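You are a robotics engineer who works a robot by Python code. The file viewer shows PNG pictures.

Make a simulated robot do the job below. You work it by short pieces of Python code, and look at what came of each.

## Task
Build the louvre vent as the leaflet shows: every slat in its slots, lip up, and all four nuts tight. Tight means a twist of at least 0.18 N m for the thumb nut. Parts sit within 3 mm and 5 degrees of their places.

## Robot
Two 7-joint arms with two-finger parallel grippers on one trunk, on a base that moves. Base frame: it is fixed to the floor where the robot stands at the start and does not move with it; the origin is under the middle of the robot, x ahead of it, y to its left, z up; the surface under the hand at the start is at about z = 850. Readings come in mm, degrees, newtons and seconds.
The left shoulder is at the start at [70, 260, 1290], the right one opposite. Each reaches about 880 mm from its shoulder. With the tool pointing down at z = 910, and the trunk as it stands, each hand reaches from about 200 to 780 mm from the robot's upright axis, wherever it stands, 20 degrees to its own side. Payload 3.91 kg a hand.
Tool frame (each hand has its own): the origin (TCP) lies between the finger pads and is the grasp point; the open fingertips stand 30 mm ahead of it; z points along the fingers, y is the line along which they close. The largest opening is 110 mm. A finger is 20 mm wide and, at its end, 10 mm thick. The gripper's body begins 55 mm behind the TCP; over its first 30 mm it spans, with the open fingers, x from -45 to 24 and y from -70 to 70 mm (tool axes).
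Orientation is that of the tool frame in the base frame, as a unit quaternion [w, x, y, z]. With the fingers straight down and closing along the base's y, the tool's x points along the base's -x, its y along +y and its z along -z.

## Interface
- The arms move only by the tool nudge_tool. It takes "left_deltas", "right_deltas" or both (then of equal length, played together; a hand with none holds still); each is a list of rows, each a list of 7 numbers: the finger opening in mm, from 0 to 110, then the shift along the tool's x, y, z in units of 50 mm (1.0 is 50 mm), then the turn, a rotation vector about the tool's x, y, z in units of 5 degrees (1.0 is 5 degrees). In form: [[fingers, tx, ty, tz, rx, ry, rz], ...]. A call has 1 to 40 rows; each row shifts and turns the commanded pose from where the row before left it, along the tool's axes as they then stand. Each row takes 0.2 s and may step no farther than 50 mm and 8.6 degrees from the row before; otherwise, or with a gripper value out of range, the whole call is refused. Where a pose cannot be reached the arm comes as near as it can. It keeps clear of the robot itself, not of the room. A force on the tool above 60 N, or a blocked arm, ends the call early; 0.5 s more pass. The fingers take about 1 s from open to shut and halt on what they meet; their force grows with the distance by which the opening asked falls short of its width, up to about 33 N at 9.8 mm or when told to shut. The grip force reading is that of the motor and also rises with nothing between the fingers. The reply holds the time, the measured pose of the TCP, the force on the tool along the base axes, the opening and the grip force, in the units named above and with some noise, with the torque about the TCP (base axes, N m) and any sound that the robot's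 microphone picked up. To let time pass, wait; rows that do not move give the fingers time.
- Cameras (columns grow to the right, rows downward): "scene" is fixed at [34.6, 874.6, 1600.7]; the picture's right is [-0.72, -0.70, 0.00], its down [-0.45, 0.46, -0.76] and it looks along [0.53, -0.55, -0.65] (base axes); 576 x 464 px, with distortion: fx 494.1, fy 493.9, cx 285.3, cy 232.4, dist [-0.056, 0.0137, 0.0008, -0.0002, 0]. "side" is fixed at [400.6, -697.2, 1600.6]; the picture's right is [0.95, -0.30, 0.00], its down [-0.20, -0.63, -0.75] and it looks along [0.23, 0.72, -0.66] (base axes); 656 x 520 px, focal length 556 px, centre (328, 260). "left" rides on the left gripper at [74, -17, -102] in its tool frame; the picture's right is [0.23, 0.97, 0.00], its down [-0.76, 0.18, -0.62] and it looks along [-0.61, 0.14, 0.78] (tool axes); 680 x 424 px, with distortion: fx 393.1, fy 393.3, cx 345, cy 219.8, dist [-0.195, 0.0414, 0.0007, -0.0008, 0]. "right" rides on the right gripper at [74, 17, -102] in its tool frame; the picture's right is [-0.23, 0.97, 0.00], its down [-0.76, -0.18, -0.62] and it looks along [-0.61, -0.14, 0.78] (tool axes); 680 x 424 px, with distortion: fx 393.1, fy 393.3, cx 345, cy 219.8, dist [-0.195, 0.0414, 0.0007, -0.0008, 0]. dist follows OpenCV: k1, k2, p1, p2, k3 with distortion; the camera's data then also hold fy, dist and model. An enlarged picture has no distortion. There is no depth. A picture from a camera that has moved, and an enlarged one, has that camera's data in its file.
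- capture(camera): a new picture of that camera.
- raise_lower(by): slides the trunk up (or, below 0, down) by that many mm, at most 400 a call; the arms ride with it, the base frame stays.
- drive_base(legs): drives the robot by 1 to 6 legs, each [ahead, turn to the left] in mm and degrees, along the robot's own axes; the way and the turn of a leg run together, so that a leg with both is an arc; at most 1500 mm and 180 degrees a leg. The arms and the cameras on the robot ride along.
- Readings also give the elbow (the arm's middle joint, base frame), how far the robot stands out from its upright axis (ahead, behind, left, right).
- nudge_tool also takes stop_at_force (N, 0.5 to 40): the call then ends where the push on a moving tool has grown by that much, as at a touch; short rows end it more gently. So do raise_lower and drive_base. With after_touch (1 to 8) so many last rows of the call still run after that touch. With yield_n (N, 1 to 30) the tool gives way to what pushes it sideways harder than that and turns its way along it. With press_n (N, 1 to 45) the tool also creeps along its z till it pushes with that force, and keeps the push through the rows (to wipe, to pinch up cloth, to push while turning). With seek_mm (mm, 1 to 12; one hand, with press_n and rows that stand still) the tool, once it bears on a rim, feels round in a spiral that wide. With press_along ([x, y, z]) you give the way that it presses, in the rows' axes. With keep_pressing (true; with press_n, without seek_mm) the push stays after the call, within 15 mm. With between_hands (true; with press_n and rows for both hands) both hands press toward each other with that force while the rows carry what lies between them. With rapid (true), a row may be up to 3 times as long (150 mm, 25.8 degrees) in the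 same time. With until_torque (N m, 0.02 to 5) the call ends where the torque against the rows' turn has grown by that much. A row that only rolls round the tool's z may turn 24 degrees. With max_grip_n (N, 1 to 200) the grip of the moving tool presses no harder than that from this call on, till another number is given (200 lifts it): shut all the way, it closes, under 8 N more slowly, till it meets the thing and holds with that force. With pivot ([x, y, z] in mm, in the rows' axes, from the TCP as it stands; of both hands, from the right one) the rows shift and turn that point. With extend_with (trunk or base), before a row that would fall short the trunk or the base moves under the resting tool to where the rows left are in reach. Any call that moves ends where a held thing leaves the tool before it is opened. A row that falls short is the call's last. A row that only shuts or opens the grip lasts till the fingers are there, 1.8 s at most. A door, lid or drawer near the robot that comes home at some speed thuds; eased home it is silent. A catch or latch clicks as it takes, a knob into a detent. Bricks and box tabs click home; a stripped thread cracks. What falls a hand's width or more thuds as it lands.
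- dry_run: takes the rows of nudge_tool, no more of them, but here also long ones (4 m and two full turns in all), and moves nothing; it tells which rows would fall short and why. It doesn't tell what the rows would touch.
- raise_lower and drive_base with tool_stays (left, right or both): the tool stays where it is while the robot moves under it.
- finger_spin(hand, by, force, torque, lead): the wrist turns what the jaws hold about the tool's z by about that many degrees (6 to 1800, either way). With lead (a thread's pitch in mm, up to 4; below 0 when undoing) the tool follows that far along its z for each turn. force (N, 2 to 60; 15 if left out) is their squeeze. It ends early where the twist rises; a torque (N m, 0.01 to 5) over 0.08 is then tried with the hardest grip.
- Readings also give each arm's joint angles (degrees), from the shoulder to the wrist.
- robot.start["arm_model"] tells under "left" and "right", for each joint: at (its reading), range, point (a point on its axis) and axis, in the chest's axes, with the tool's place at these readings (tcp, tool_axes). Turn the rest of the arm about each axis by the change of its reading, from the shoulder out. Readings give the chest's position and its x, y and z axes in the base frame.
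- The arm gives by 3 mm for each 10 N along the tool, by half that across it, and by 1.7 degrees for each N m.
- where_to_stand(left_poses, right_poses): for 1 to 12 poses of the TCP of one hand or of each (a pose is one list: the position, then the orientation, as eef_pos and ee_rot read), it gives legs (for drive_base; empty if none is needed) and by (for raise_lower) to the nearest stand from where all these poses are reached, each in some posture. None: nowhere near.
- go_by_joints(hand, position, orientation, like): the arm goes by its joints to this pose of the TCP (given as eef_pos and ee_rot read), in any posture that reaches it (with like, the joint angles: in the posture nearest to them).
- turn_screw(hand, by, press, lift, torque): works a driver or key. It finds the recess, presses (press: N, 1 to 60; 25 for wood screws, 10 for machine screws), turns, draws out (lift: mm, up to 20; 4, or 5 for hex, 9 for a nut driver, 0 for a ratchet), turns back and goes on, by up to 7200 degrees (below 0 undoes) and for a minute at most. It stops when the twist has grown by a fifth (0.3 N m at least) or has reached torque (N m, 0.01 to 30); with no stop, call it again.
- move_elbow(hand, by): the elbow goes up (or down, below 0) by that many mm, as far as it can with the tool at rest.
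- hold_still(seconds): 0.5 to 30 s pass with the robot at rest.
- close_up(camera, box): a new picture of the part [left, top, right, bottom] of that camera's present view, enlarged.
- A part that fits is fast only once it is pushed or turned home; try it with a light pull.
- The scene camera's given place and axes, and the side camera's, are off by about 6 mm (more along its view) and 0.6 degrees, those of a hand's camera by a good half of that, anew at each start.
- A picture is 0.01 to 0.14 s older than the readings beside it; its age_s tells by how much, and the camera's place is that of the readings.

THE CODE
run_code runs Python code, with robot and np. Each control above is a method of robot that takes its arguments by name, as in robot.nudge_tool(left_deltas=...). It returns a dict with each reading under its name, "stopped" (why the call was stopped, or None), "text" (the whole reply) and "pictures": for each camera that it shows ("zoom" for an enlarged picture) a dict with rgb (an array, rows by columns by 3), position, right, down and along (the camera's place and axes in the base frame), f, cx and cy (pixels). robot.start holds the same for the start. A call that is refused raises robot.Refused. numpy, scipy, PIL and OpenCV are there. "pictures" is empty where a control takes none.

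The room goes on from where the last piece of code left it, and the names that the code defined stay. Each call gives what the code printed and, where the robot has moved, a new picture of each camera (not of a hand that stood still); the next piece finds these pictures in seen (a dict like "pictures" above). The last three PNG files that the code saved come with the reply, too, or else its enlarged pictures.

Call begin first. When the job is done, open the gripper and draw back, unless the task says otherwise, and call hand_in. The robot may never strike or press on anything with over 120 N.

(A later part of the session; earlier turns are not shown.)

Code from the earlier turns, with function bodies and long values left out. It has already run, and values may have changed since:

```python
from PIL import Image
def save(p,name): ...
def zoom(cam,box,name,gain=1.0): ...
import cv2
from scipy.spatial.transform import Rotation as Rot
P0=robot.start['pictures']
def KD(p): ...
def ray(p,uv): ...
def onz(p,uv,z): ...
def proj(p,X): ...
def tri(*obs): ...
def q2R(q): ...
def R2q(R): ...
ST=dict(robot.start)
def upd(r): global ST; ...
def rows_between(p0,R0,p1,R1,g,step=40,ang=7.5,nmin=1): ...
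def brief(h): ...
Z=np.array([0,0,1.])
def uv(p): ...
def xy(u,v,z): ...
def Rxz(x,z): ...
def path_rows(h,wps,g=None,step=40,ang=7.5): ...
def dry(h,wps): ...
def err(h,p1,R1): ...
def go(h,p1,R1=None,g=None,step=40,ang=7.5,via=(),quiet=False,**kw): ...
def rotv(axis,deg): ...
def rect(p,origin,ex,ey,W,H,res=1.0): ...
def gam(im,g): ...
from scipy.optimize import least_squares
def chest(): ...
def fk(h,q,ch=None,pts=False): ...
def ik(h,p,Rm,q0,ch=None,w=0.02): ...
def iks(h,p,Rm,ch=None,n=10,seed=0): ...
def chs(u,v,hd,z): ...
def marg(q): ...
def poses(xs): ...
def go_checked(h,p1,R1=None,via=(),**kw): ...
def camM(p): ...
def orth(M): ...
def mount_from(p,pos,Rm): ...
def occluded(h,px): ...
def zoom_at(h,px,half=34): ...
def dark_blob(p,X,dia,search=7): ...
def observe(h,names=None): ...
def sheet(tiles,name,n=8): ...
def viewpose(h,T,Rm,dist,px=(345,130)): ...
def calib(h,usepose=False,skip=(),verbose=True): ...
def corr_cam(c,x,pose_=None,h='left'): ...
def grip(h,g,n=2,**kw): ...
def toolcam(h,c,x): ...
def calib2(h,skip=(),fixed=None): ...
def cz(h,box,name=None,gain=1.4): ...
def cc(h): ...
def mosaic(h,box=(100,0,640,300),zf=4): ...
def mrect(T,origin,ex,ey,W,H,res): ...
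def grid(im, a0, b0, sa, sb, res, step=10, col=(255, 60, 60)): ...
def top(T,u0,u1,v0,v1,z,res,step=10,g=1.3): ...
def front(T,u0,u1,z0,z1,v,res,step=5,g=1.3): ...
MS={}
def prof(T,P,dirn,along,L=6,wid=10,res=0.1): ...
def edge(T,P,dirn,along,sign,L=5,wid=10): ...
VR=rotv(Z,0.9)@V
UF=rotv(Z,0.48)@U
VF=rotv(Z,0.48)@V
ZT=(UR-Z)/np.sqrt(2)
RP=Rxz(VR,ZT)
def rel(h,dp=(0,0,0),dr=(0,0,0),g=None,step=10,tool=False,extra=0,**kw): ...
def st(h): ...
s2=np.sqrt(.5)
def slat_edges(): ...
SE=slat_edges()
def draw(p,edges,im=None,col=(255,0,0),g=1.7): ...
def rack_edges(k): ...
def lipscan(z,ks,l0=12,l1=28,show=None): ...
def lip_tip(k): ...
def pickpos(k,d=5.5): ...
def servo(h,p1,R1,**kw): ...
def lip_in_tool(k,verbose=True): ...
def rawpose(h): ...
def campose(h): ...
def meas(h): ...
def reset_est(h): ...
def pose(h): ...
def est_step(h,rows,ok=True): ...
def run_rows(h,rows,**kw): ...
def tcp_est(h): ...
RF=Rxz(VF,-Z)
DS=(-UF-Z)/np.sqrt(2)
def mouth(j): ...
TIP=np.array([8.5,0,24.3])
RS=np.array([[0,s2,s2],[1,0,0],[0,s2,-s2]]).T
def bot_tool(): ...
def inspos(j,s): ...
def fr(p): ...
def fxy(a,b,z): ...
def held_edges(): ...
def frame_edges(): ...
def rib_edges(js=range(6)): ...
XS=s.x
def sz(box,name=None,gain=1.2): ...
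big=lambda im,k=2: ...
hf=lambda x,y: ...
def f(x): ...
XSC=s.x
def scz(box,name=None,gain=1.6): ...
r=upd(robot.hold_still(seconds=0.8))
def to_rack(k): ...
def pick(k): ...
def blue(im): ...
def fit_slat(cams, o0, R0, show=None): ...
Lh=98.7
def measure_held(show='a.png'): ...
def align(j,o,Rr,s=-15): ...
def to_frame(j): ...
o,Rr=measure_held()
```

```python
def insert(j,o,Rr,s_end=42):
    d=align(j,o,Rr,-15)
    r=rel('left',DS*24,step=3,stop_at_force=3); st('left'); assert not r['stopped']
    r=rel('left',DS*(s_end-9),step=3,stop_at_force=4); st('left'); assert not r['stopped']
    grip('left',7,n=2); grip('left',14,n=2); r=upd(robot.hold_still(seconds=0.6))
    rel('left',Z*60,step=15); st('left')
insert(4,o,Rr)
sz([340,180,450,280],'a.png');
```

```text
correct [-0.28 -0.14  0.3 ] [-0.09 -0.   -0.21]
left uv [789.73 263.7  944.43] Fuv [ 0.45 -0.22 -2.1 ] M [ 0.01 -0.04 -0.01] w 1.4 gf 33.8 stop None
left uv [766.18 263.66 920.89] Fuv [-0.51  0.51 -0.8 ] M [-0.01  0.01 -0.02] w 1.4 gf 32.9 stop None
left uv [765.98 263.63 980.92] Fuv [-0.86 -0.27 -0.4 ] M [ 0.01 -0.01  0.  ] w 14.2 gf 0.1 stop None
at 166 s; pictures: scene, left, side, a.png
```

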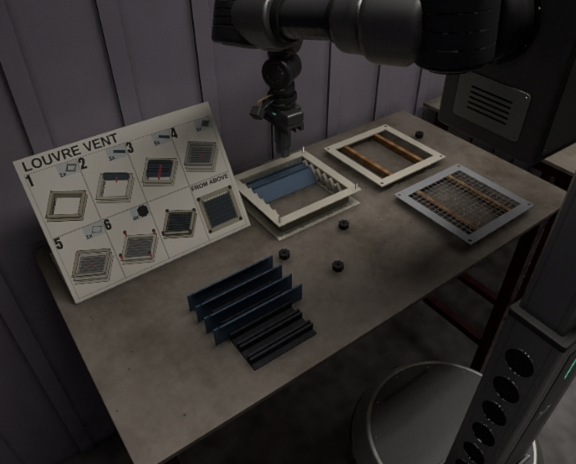

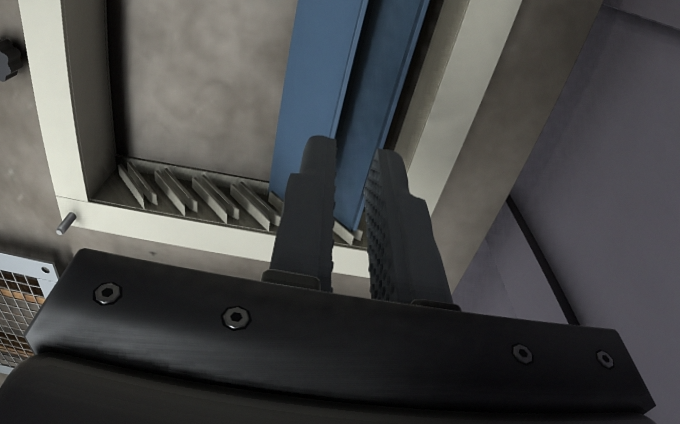

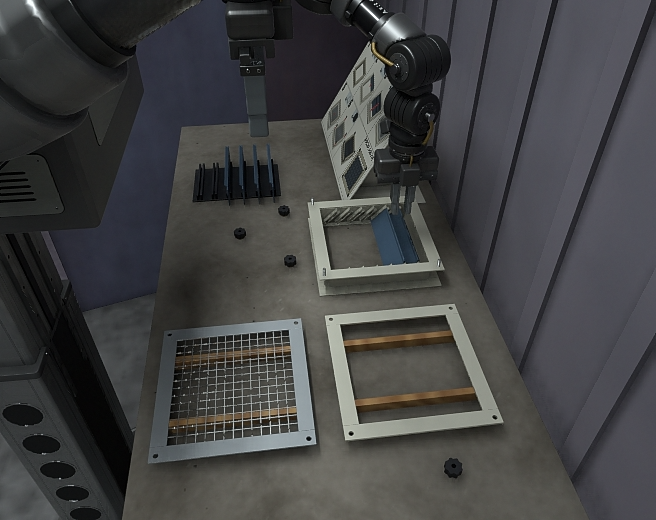

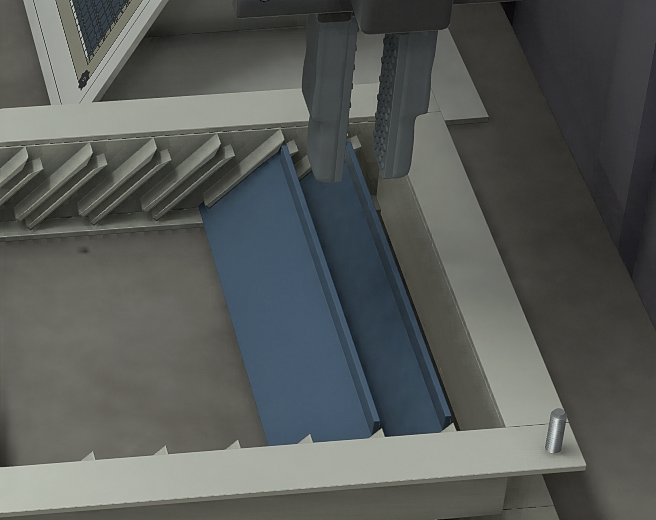

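```python
to_rack(2); t=pick(2); to_frame(3); o,Rr=measure_held()
```

```text
left uv [383.98 549.33 930.61] err [ 0.43 -0.04 -1.23] [-0.02 -0.21  0.11] F [-0.1 -0.1  0.1] w 14.2 j [  14.   75. -128.  120.   79.  -22.  -38.]
offs [-1.35 -1.25 -1.1  -1.05] fit [-1.41 -0.59] lip in tool [ 8.1  -1.84 39.09] rot err [-0.21  0.09 -0.06]
offs [-0.45 -0.35 -0.3  -0.35] fit [-0.48 -0.16] lip in tool [ 8.42  0.59 24.89] rot err [-0.08 -0.31  0.03]
offs [-0.4  -0.3  -0.25 -0.35] fit [-0.36 -0.18] lip in tool [ 8.33  0.19 24.59] rot err [-0.1  -0.37  0.02]
left uv [393.83 549.03 919.21] Fuv [-1.25  0.16 -0.4 ] M [0.02 0.04 0.01] w 1.4 gf 33.1 stop None
left uv [393.81 548.91 989.5 ] Fuv [-0.33  1.16 -0.2 ] M [ 0.03 -0.03  0.  ] w 1.4 gf 32.9 stop None
left uv [779.35 261.8  982.26] err [ 1.06  0.88 -0.51] [0.23 0.07 0.15] F [ 1.2  0.6 -0.6] w 1.4 j [  83.   16. -111.   72.  -66.    0.   57.]
left uv [780.22 262.87 961.61] err [0.01 0.   0.15] [-0.13  0.03  0.08] F [ 0.6  0.6 -0.8] w 1.4 j [  80.   15. -112.   69.  -64.   -0.   56.]
flange db 0.20000000000000018
n [30, 40, 11] rms 0.3 shift [ 0.31 -2.13  0.03] rot [-0.24 -0.31 -0.11]
bottom ends [array([ 37.81, -99.82, 898.71]), array([ 38.44,  97.58, 899.71])] angle 45.31687243766476
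at 186 s; pictures: scene, left, side, a.png
```

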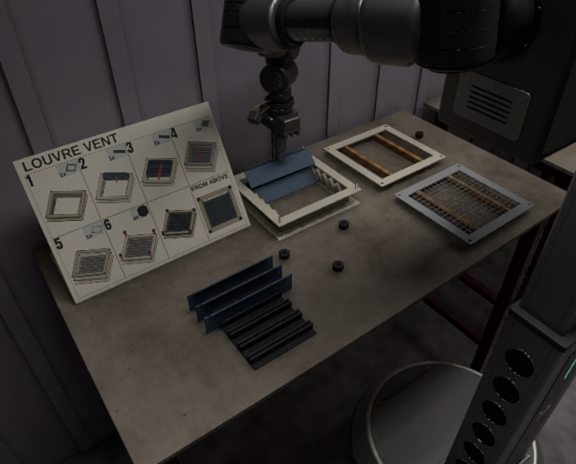

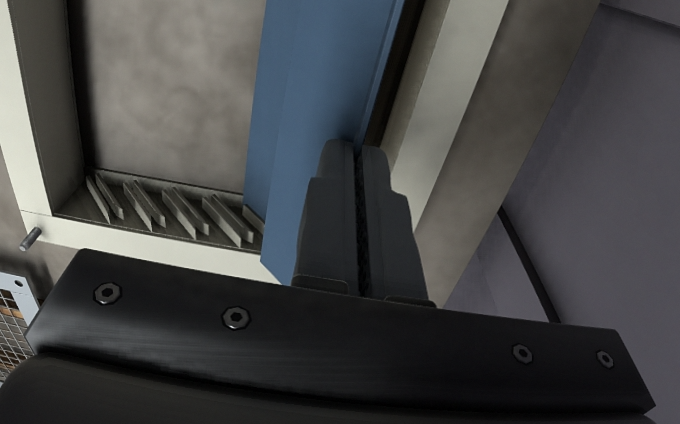

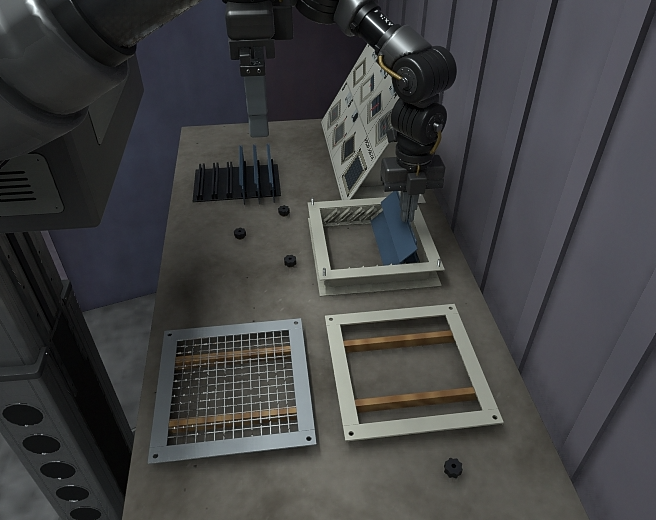

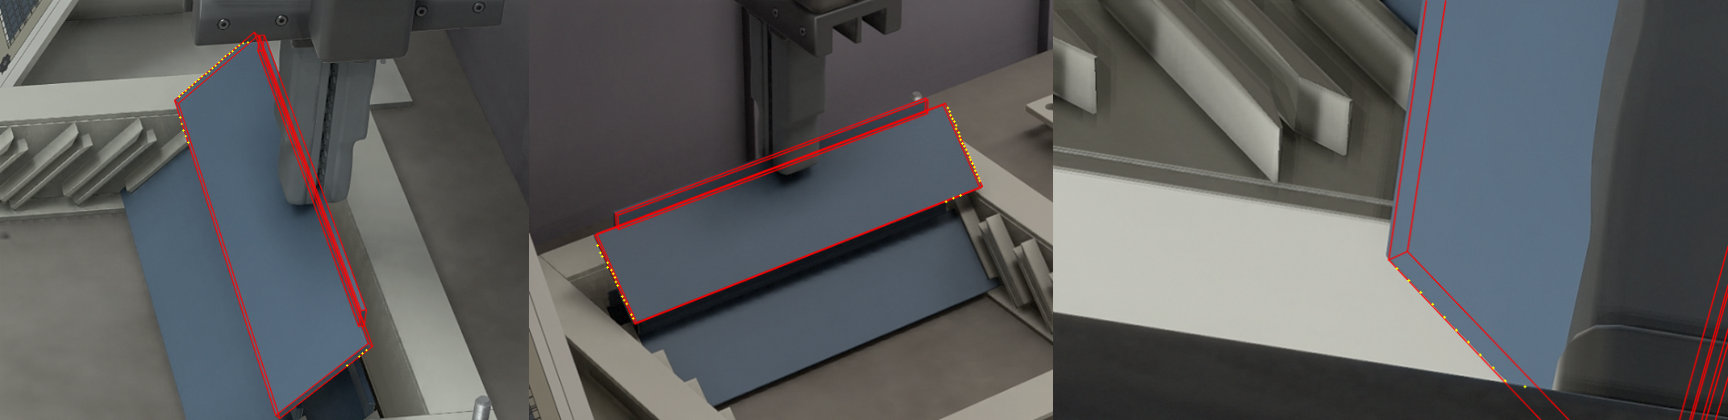

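```python
insert(3,o,Rr)
sz([330,180,450,280],'a.png');
```

```text
correct [-0.81  1.53 -0.47] [-0.29 -0.    0.18]
left uv [762.36 264.4  944.24] Fuv [ 0.09 -1.   -1.3 ] M [ 0.02 -0.01 -0.02] w 1.4 gf 32.4 stop None
left uv [739.31 264.4  920.73] Fuv [-0.21  0.57 -0.6 ] M [-0.07 -0.   -0.05] w 1.4 gf 33.0 stop None
left uv [739.59 264.29 981.01] Fuv [-0.37 -0.17  1.6 ] M [-0.03  0.   -0.02] w 14.0 gf 0.0 stop None
at 195 s; pictures: scene, left, side, a.png
```

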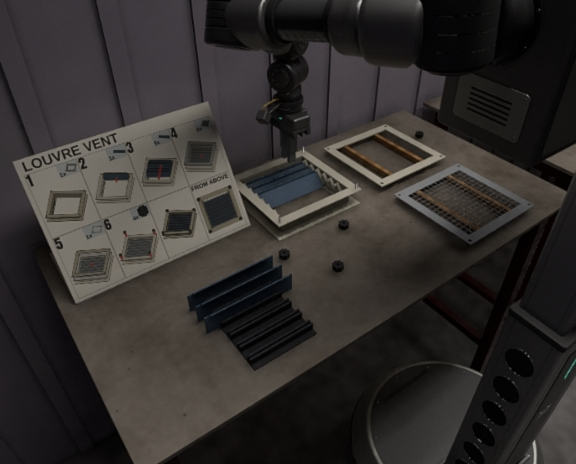

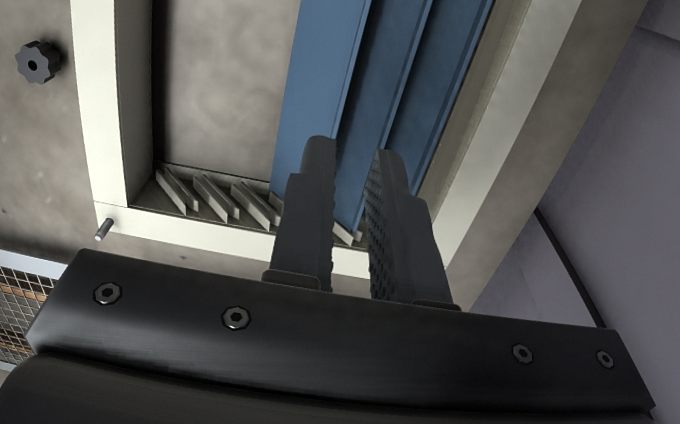

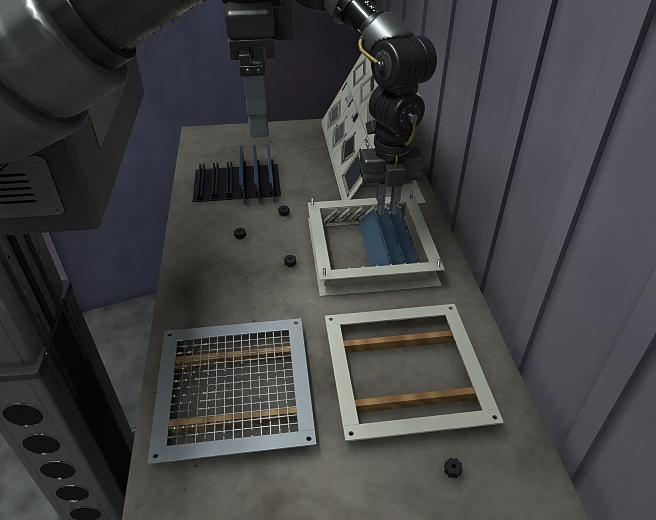

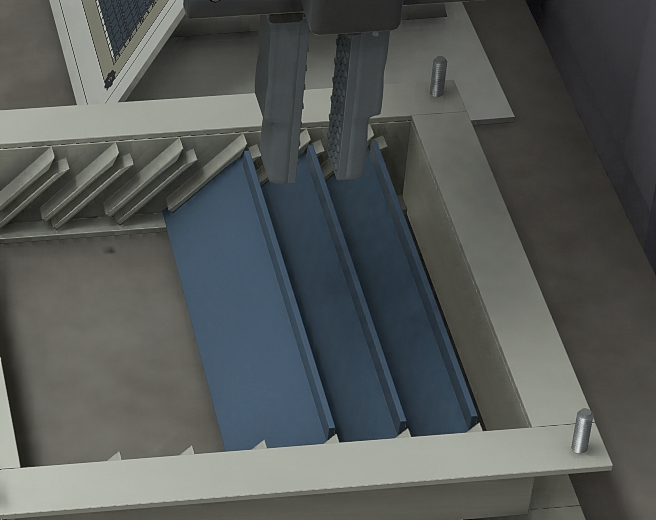

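```python
to_rack(3); t=pick(3); to_frame(2); o,Rr=measure_held()
```

```text
left uv [418.05 551.05 928.05] err [ 0.14 -1.19  1.32] [-0.12  0.13 -0.02] F [ 0.6 -0.4 -0.1] w 14.0 j [  19.   75. -126.  118.   73.  -25.  -34.]
offs [0.5  0.75 0.75] fit [-0.42  1.01] lip in tool [ 6.78  1.52 36.81] rot err [ 0.11 -0.11 -0.08]
offs [-0.5  -0.35 -0.35] fit [-0.65 -0.09] lip in tool [ 8.33 -0.75 25.21] rot err [-0.04  0.05  0.06]
offs [-0.5  -0.35 -0.35] fit [-0.65 -0.1 ] lip in tool [ 8.2   0.04 24.39] rot err [-0.07  0.07  0.08]
left uv [427.74 549.88 919.31] Fuv [0.61 0.02 0.8 ] M [ 0.02 -0.04  0.  ] w 1.6 gf 33.0 stop None
left uv [427.82 549.52 989.47] Fuv [ 0.28  0.16 -0.8 ] M [-0.01  0.03 -0.02] w 1.6 gf 33.0 stop None
left uv [753.22 261.81 982.73] err [ 0.16  0.82 -0.97] [0.   0.29 0.06] F [-0.1  0.3  0.5] w 1.6 j [  81.   19. -108.   80.  -68.   -5.   62.]
left uv [753.18 262.88 962.14] err [ 0.01 -0.24 -0.38] [-0.11  0.04  0.06] F [0.4 0.6 0.1] w 1.6 j [  81.   18. -111.   78.  -66.   -4.   61.]
flange db -0.09999999999999964
n [27, 30, 11] rms 0.17 shift [-0.01 -1.47  0.09] rot [ 0.24 -0.44  0.1 ]
bottom ends [array([ 10.92, -98.73, 898.43]), array([ 10.8 ,  98.65, 901.01])] angle 45.45119242862089
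at 216 s; pictures: scene, left, side, a.png
```

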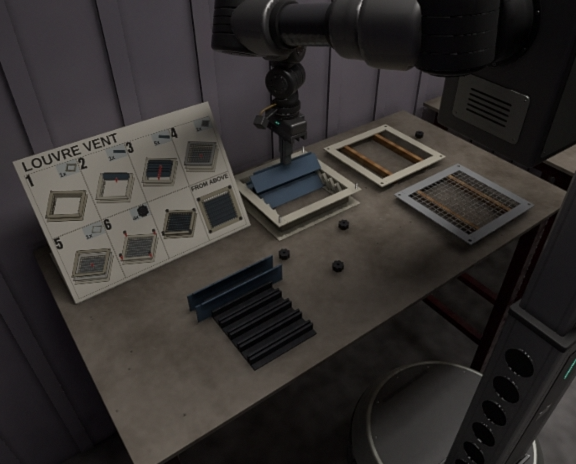

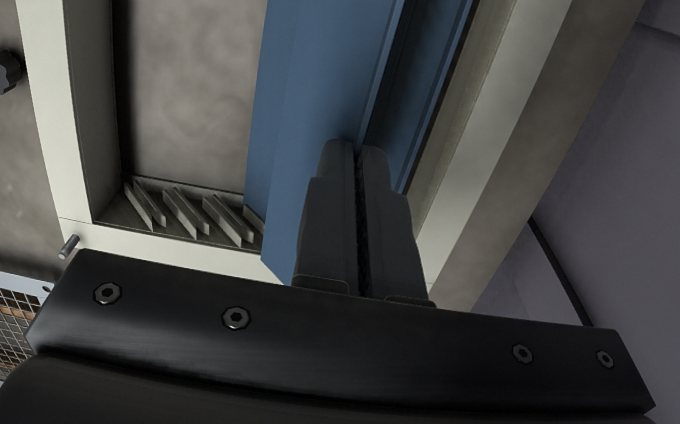

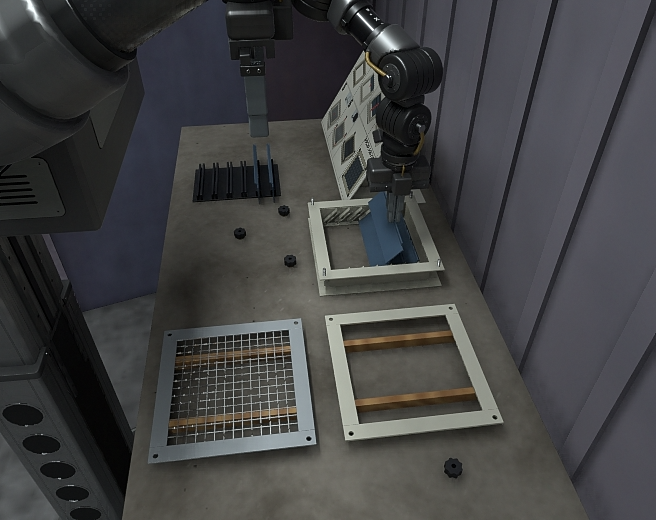

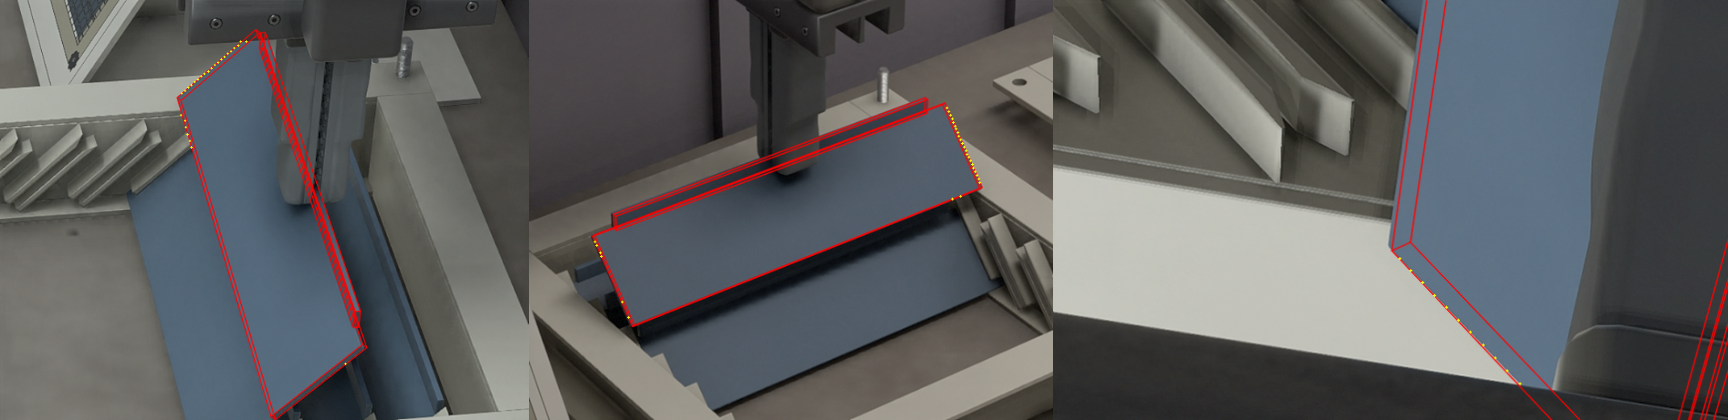

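```python
align(2,o,Rr,-15); o,Rr=measure_held()
q=proj(corr_cam(P0['scene'],XSC),o)[0]; scz([q[0]-48,q[1]-30,q[0]+48,q[1]+46],'b.png');
```

```text
correct [-0.56  0.83 -0.92] [-0.75 -0.01 -0.04]
flange db 0.6000000000000001
n [28, 33, 11] rms 0.11 shift [-0.32 -2.28 -0.72] rot [ 0.08 -0.35  0.08]
bottom ends [array([  9.71, -99.74, 898.58]), array([  9.68,  97.66, 897.68])] angle 45.31107647098242
at 218 s; pictures: scene, side, a.png, b.png
```

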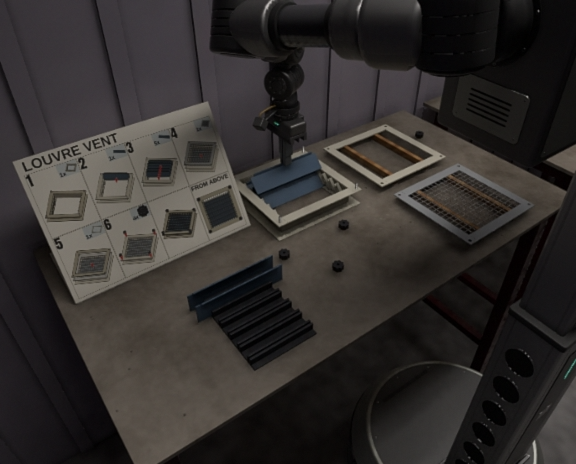

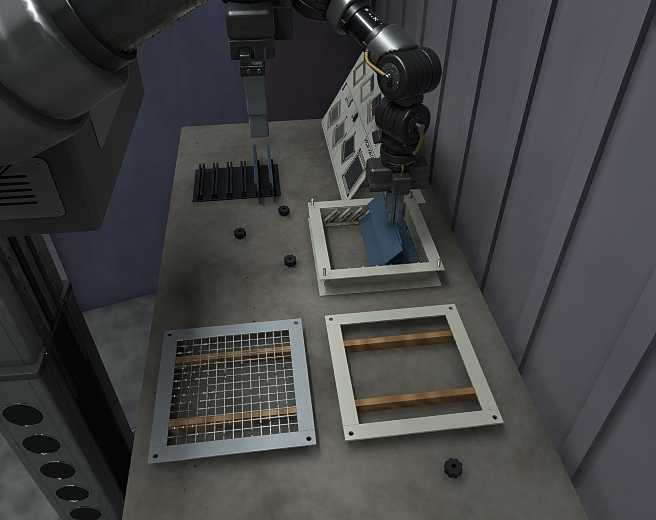

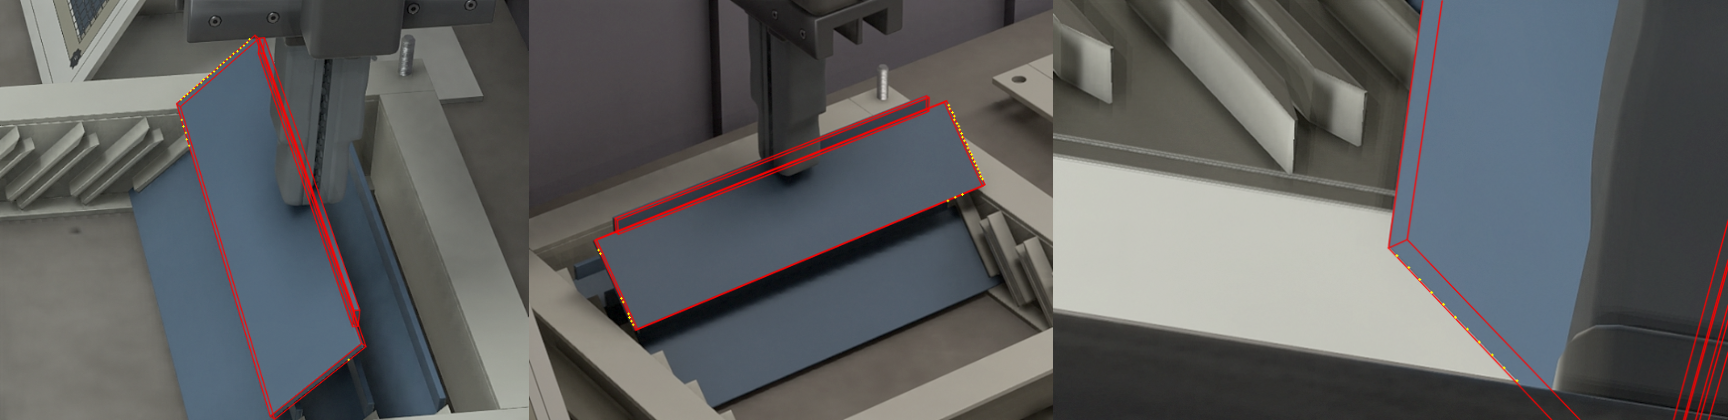

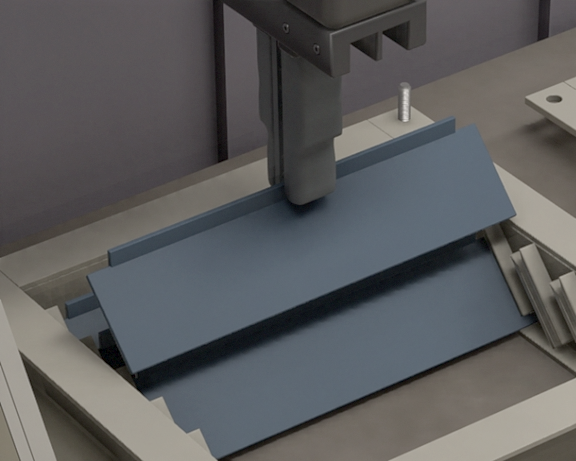

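```python
def centre(j,o,Rr,n=3):
    for i in range(n):
        b=o+Rr@[5.3,0,-48.5]; d=mouth(j)+DS*-15-b; dn=d@((Z-UF)*s2); db=d@VF; tl=np.degrees(np.cross(Rr[:,1],VF))
        if abs(db)<0.45 and abs(dn)<0.7 and np.abs(tl).max()<0.4: break
        if np.abs(tl).max()<0.35: rel('left',d); print('shift',uv(d))
        else: align(j,o,Rr)
        o,Rr=measure_held()
    return o,Rr
def insert(j,o,Rr,s_end=42):
    b=o+Rr@[5.3,0,-48.5]; s0=(b-mouth(j))@DS
    r=rel('left',DS*(9-s0),step=3,stop_at_force=3); st('left'); assert not r['stopped']
    r=rel('left',DS*(s_end-9),step=3,stop_at_force=4); st('left'); assert not r['stopped']
    grip('left',7,n=2); grip('left',14,n=2); r=upd(robot.hold_still(seconds=0.6))
    rel('left',Z*60,step=15); st('left')
o,Rr=centre(2,o,Rr); insert(2,o,Rr)
sz([320,180,450,280],'b.png');
```

```text
shift [0.6  1.04 0.58]
flange db 0.5
n [29, 32, 11] rms 0.14 shift [-0.15 -1.79 -0.5 ] rot [-0.04 -0.41  0.11]
bottom ends [array([ 10.64, -98.33, 899.47]), array([ 10.47,  99.06, 897.97])] angle 45.324115284363174
correct [-0.25 -0.87 -0.06] [ 0.43  0.   -0.05]
flange db 0.0
n [28, 36, 11] rms 0.31 shift [-0.62 -1.72 -0.49] rot [ 0.28 -0.32  0.2 ]
bottom ends [array([  9.83, -98.37, 898.18]), array([  9.5 ,  99.03, 899.48])] angle 45.228093674970445
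left uv [735.84 263.75 945.17] Fuv [ 2.04 -0.52 -2.  ] M [-0.02 -0.13 -0.08] w 1.6 gf 33.2 stop None
left uv [712.61 263.53 921.85] Fuv [-0.   -0.51 -0.6 ] M [-0.    0.01 -0.02] w 1.6 gf 33.4 stop None
left uv [712.59 263.41 981.51] Fuv [-0.31  0.04 -0.3 ] M [-0.01 -0.01  0.  ] w 14.3 gf 0.0 stop None
at 228 s; pictures: scene, left, side, a.png, b.png
```

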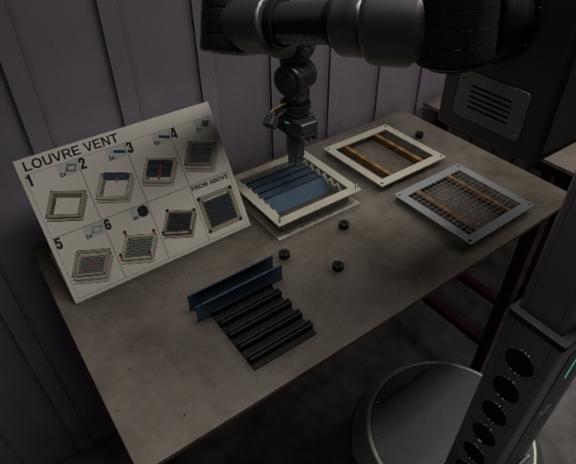

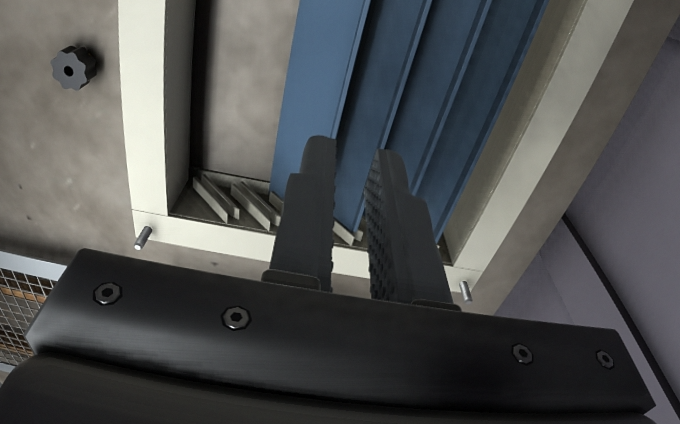

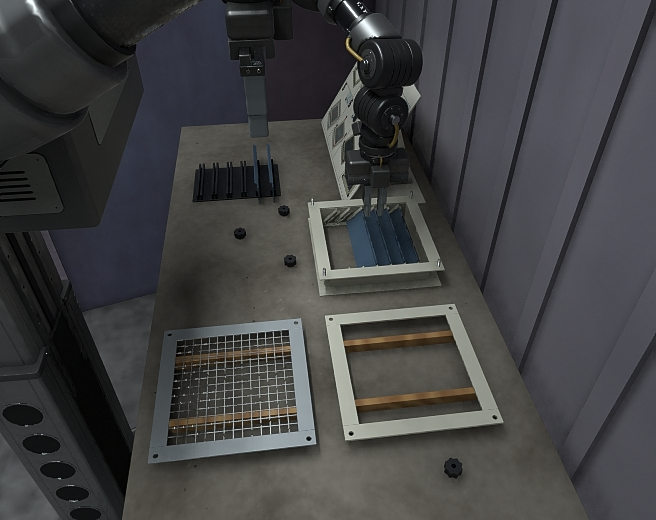

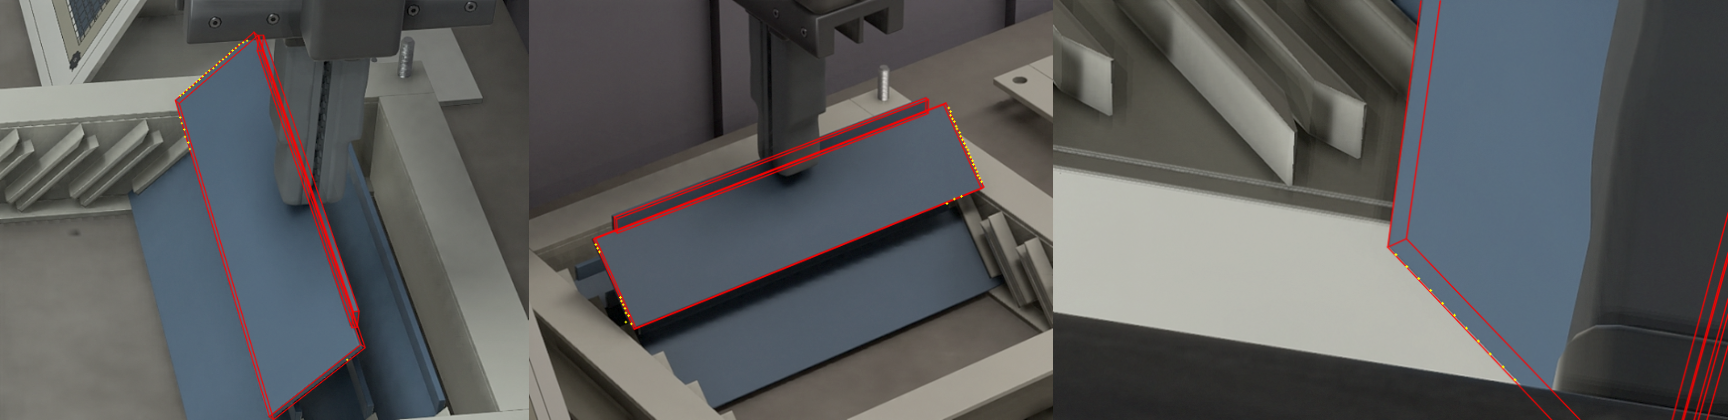

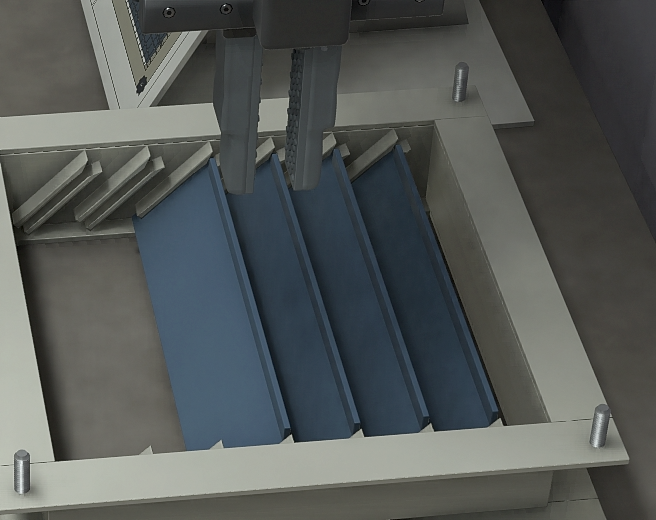

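```python
to_rack(4); t=pick(4); to_frame(1); o,Rr=measure_held(); o,Rr=centre(1,o,Rr)
```

```text
left uv [451.86 550.38 929.18] err [ 0.54 -0.04  0.19] [ 0.02 -0.04  0.14] F [ 0.  -0.6  0.6] w 14.3 j [  24.   77. -123.  119.   64.  -28.  -31.]
offs [-0.1 -0.1] fit [-0.05 -0.08] lip in tool [ 8.14  0.43 38.75] rot err [-0.03  0.12 -0.08]
offs [-0.9 -0.9] fit [-0.48 -0.76] lip in tool [ 8.4  -1.06 25.11] rot err [-0.05 -0.16  0.14]
offs [0.1 0.1] fit [0.05 0.08] lip in tool [ 8.24  1.05 24.35] rot err [-0.07 -0.19  0.15]
left uv [461.77 550.26 918.72] Fuv [-0.06 -0.73  1.2 ] M [ 0.04 -0.02 -0.01] w 1.6 gf 33.2 stop None
left uv [461.6  550.18 988.55] Fuv [ 0.43 -0.63 -0.3 ] M [ 0.01  0.   -0.03] w 1.6 gf 32.8 stop None
left uv [725.9  263.16 982.27] err [ 0.18 -0.79 -0.52] [ 0.03  0.17 -0.01] F [ 0.8  0.8 -1.5] w 1.5 j [  83.   21. -111.   88.  -66.   -6.   67.]
left uv [726.16 262.36 961.71] err [0.08 0.05 0.04] [-0.01  0.14 -0.03] F [-0.5  0.2 -0.1] w 1.5 j [  80.   20. -112.   85.  -64.   -7.   66.]
flange db 0.9000000000000004
n [27, 29, 10] rms 0.25 shift [-0.47 -3.04  1.2 ] rot [-0.08 -1.54  0.18]
bottom ends [array([ -15.39, -100.99,  899.18]), array([-16.15,  96.41, 900.34])] angle 46.674824536962035
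shift [-0.94  2.28 -1.05]
flange db 0.30000000000000027
n [27, 33, 10] rms 0.12 shift [ 0.01 -2.86  0.46] rot [-0.1  -1.01  0.07]
bottom ends [array([-16.5 , -98.45, 897.75]), array([-16.85,  98.95, 898.69])] angle 46.04646700778703
at 250 s; pictures: scene, left, side, a.png
```

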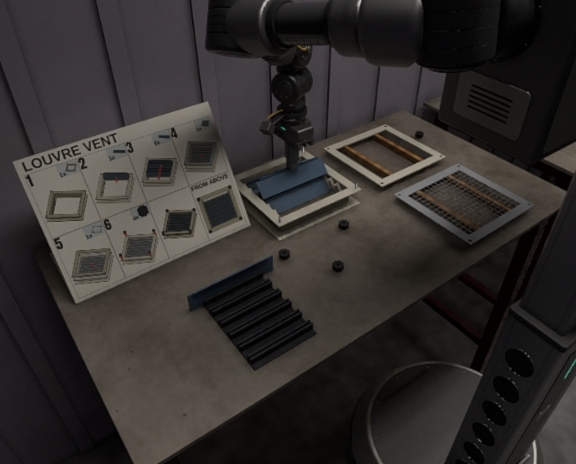

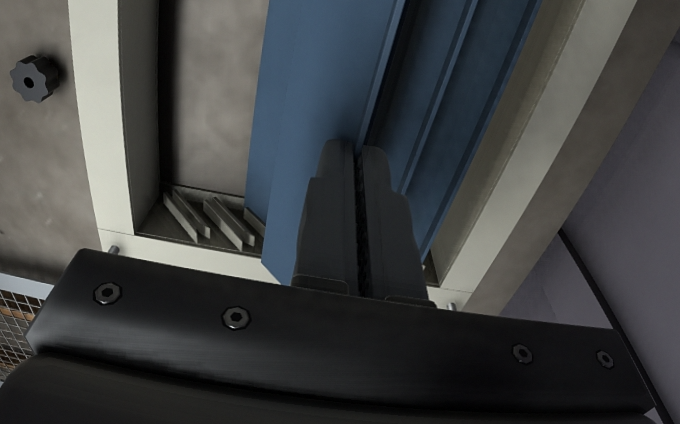

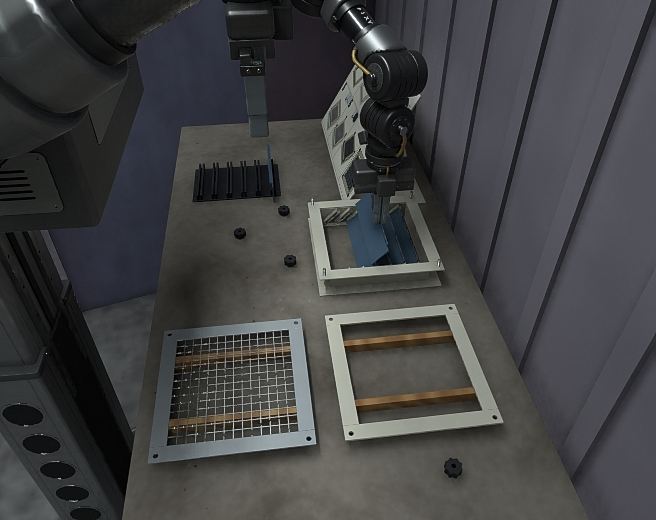

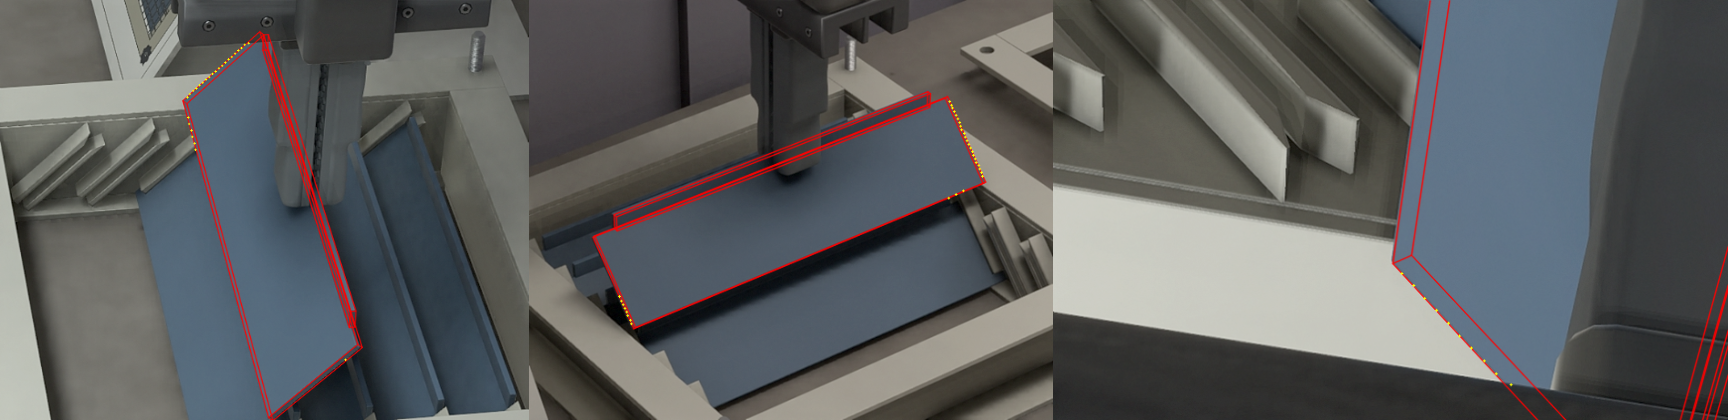

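```python
insert(1,o,Rr)
sz([310,180,450,290],'b.png');
to_rack(5); t=lip_in_tool(5) if False else None
upd(robot.hold_still(seconds=0.5))
z=cz('left',[320,0,560,150],'a.png',1.6); print(lipscan(z,[5],l0=8,l1=22,show='c.png'))
```

```text
left uv [708.36 264.36 943.94] Fuv [-0.06 -0.73 -1.1 ] M [-0.03 -0.01  0.  ] w 1.5 gf 32.9 stop None
left uv [684.86 264.2  920.63] Fuv [ 1.16  0.33 -0.6 ] M [-0.02 -0.01 -0.04] w 1.5 gf 33.5 stop None
left uv [684.98 264.27 980.94] Fuv [-0.55 -0.31  0.  ] M [-0.01 -0.01  0.01] w 13.2 gf 0.0 stop None
left uv [486.66 552.38 930.94] err [-0.53 -1.33 -1.56] [-0.05 -0.04 -0.  ] F [-0.3 -0.2 -0.7] w 13.2 j [  33.   78. -125.  118.   57.  -31.  -26.]
[(5, array([ 0.6 , -0.11,  0.79]), np.float64(0.3000000000000007), np.float64(0.8000000000000007))]
at 263 s; pictures: scene, left, side, b.png, a.png, c.png
```

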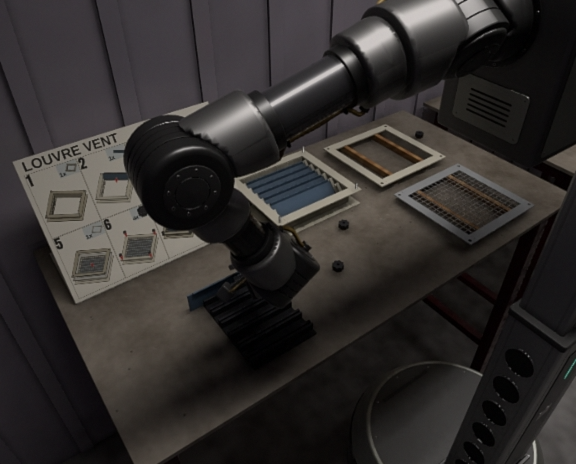

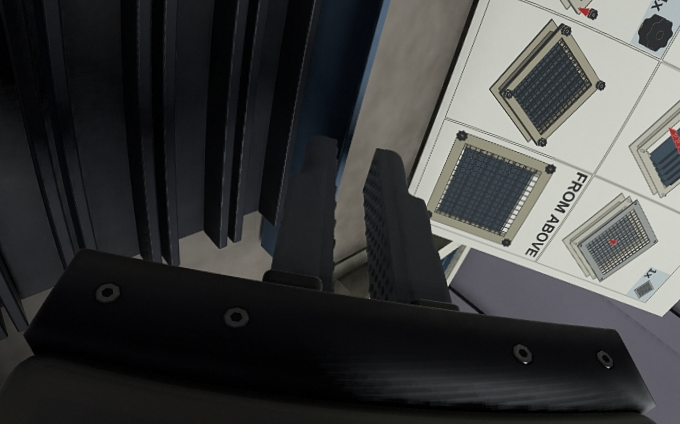

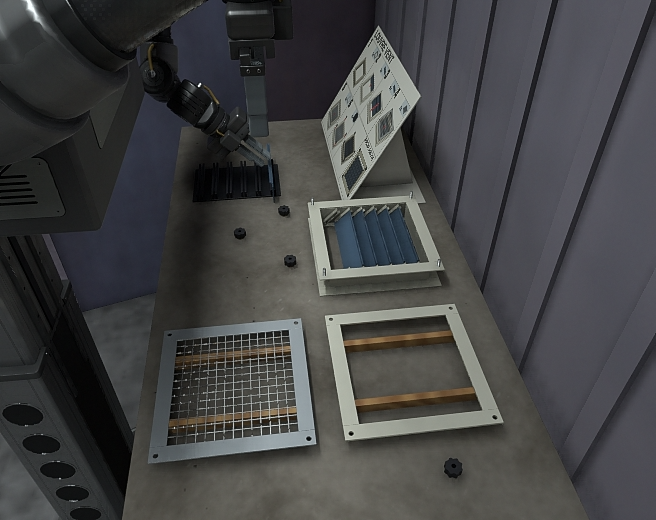

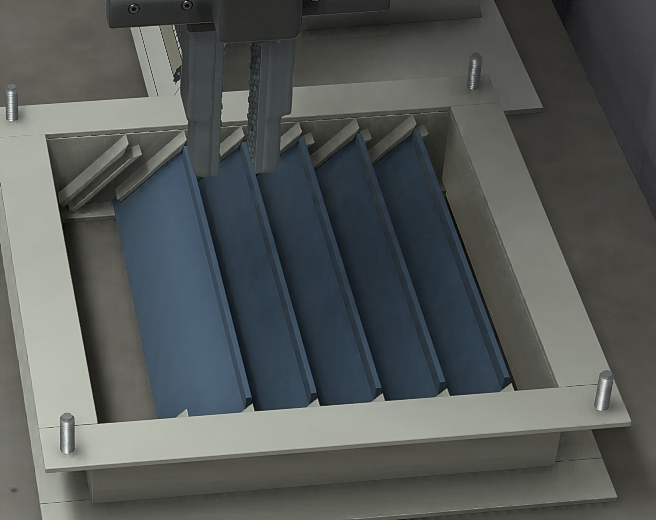

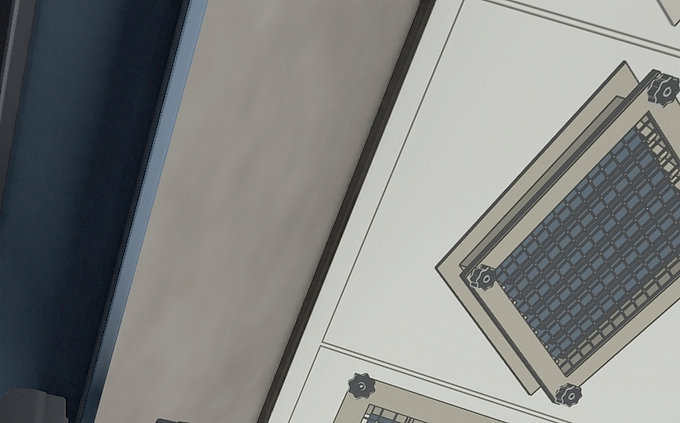

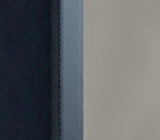

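```python
_lipscan=lipscan
def lipscan(z,ks,l0=8,l1=22,show=None):
    P=lip_tip(5); view=P+VR*20-z['position']; view-=VR*(view@VR); view/=np.linalg.norm(view); n=np.cross(view,VR)
    im=mrect([z],P-n*8+VR*l1,n,-VR,160,int((l1-l0)/0.1),0.1).astype(float).mean(0)
    b=im[:,2]-im[:,0]; d=np.gradient(cv2.GaussianBlur(b[None],(0,0),1.5)[0]); j=d[30:130].argmin()+30
    return [(5,n,j*0.1-8-2.0,j*0.1-8)]
t=pick(5); to_frame(0); o,Rr=measure_held(); o,Rr=centre(0,o,Rr)
```

```text
offs [-0.8] fit [-0.48 -0.63] lip in tool [ 6.58 -2.07 39.51] rot err [-0.05 -0.03 -0.03]
offs [0.8] fit [0.46 0.64] lip in tool [ 8.16  1.72 24.01] rot err [-0.15 -0.06 -0.03]
offs [0.6] fit [0.35 0.48] lip in tool [ 8.24  0.06 24.43] rot err [-0.19 -0.07 -0.03]
left uv [496.72 550.86 919.91] Fuv [-0.57 -0.21  1.  ] M [-0.02  0.03 -0.02] w 1.4 gf 32.9 stop None
left uv [496.45 550.3  989.9 ] Fuv [-0.37 -0.17 -0.2 ] M [-0.01  0.05  0.01] w 1.4 gf 33.3 stop None
left uv [698.29 261.68 981.48] err [1.02 0.32 0.28] [0.32 0.21 0.15] F [-0.1 -0.9 -1.6] w 1.5 j [  81.   23. -110.   94.  -68.  -10.   71.]
left uv [699.47 262.1  961.54] err [-0.22  0.14  0.21] [ 0.04 -0.04 -0.11] F [-0.2 -0.4 -1.1] w 1.5 j [  79.   22. -110.   91.  -66.  -11.   69.]
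flange db 0.40000000000000036
n [27, 31, 11] rms 0.14 shift [-0.2  -1.35  0.49] rot [-0.09 -0.36  0.23]
bottom ends [array([-42.58, -99.5 , 899.11]), array([-43.76,  97.9 , 900.03])] angle 45.330830625970215
shift [-0.53  0.79 -0.86]
flange db 0.30000000000000027
n [27, 33, 11] rms 0.16 shift [-0.26 -1.61  0.21] rot [-0.07 -0.57  0.11]
bottom ends [array([-43.33, -98.74, 897.65]), array([-44.23,  98.66, 898.57])] angle 45.53704656967848
at 279 s; pictures: scene, left, side, a.png
```

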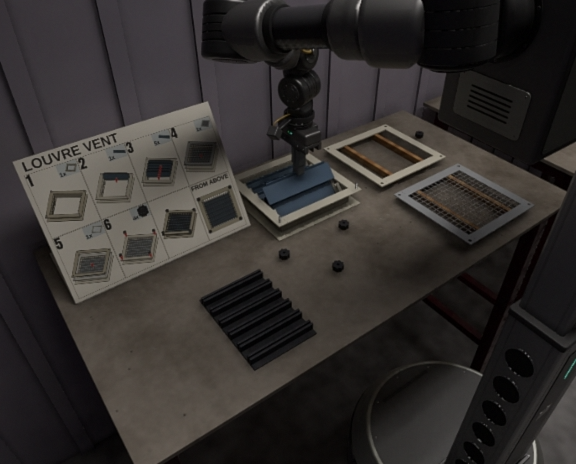

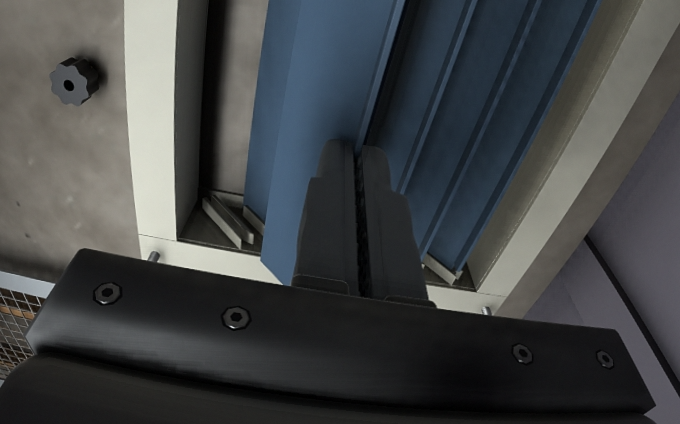

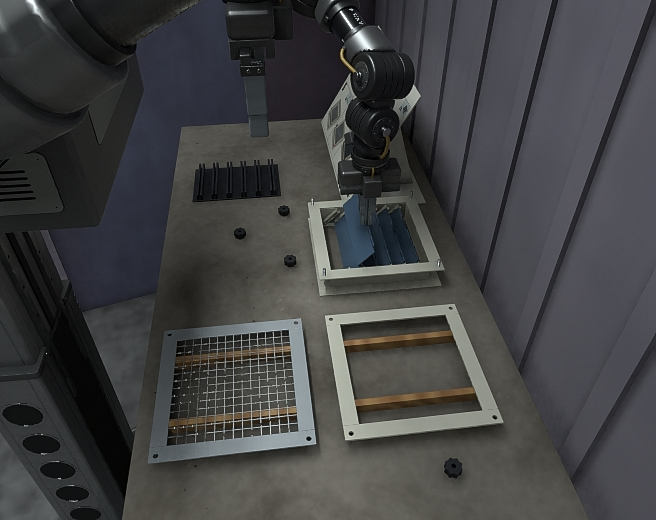

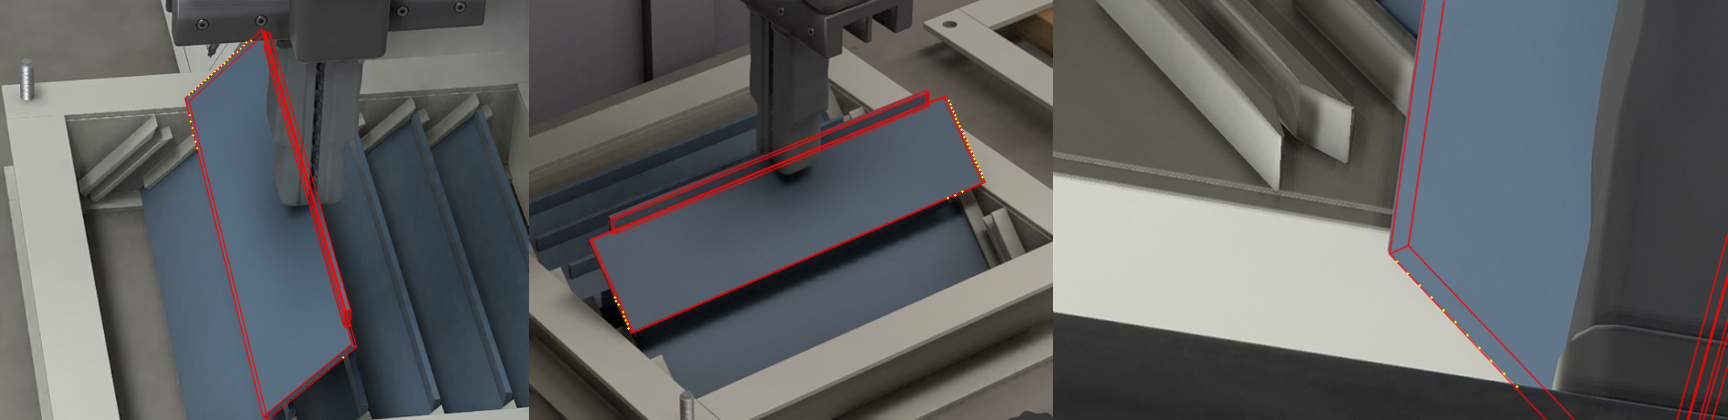

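```python
insert(0,o,Rr)
go_checked('left',xy(700,250,1020),RF,g=110); MS['gA']=mosaic('left',box=(160,60,520,260))
go_checked('left',xy(715,295,1020),rotv(Z,-180)@RF,via=[(xy(708,270,1020),rotv(Z,-90)@RF)]); MS['gB']=mosaic('left',box=(160,60,520,260))
Image.fromarray(np.vstack([top(MS['gB'],590,840,330,400,890,0.22,10),top(MS['gA'],590,840,140,210,890,0.22,10)])).save('a.png')
sz([300,180,450,300],'b.png');
```

```text
left uv [681.82 262.84 943.78] Fuv [ 0.55  0.31 -1.  ] M [-0.02 -0.05 -0.06] w 1.6 gf 32.9 stop None
left uv [658.37 262.86 920.72] Fuv [ 2.09 -1.33 -2.5 ] M [-0.09 -0.06 -0.14] w 1.6 gf 33.0 stop None
left uv [658.31 263.14 980.87] Fuv [-0.47  0.83  0.2 ] M [-0.01 -0.01  0.02] w 14.2 gf 0.1 stop None
left uv [ 700.06  249.83 1020.04] err [-0.03  0.17 -0.04] [0.01 0.02 0.  ] F [-0.4  0.2  0.5] w 110.0 j [  85.   22. -108.   97.  -71.   -7.   75.]
left uv [ 714.68  294.81 1020.25] err [ 0.35  0.12 -0.25] [-0.17  0.09 -0.08] F [-0.2  0.1  0.5] w 110.0 j [  96.   23. -127.   98.  -55.    1. -106.]
at 294 s; pictures: scene, left, side, a.png, b.png
```

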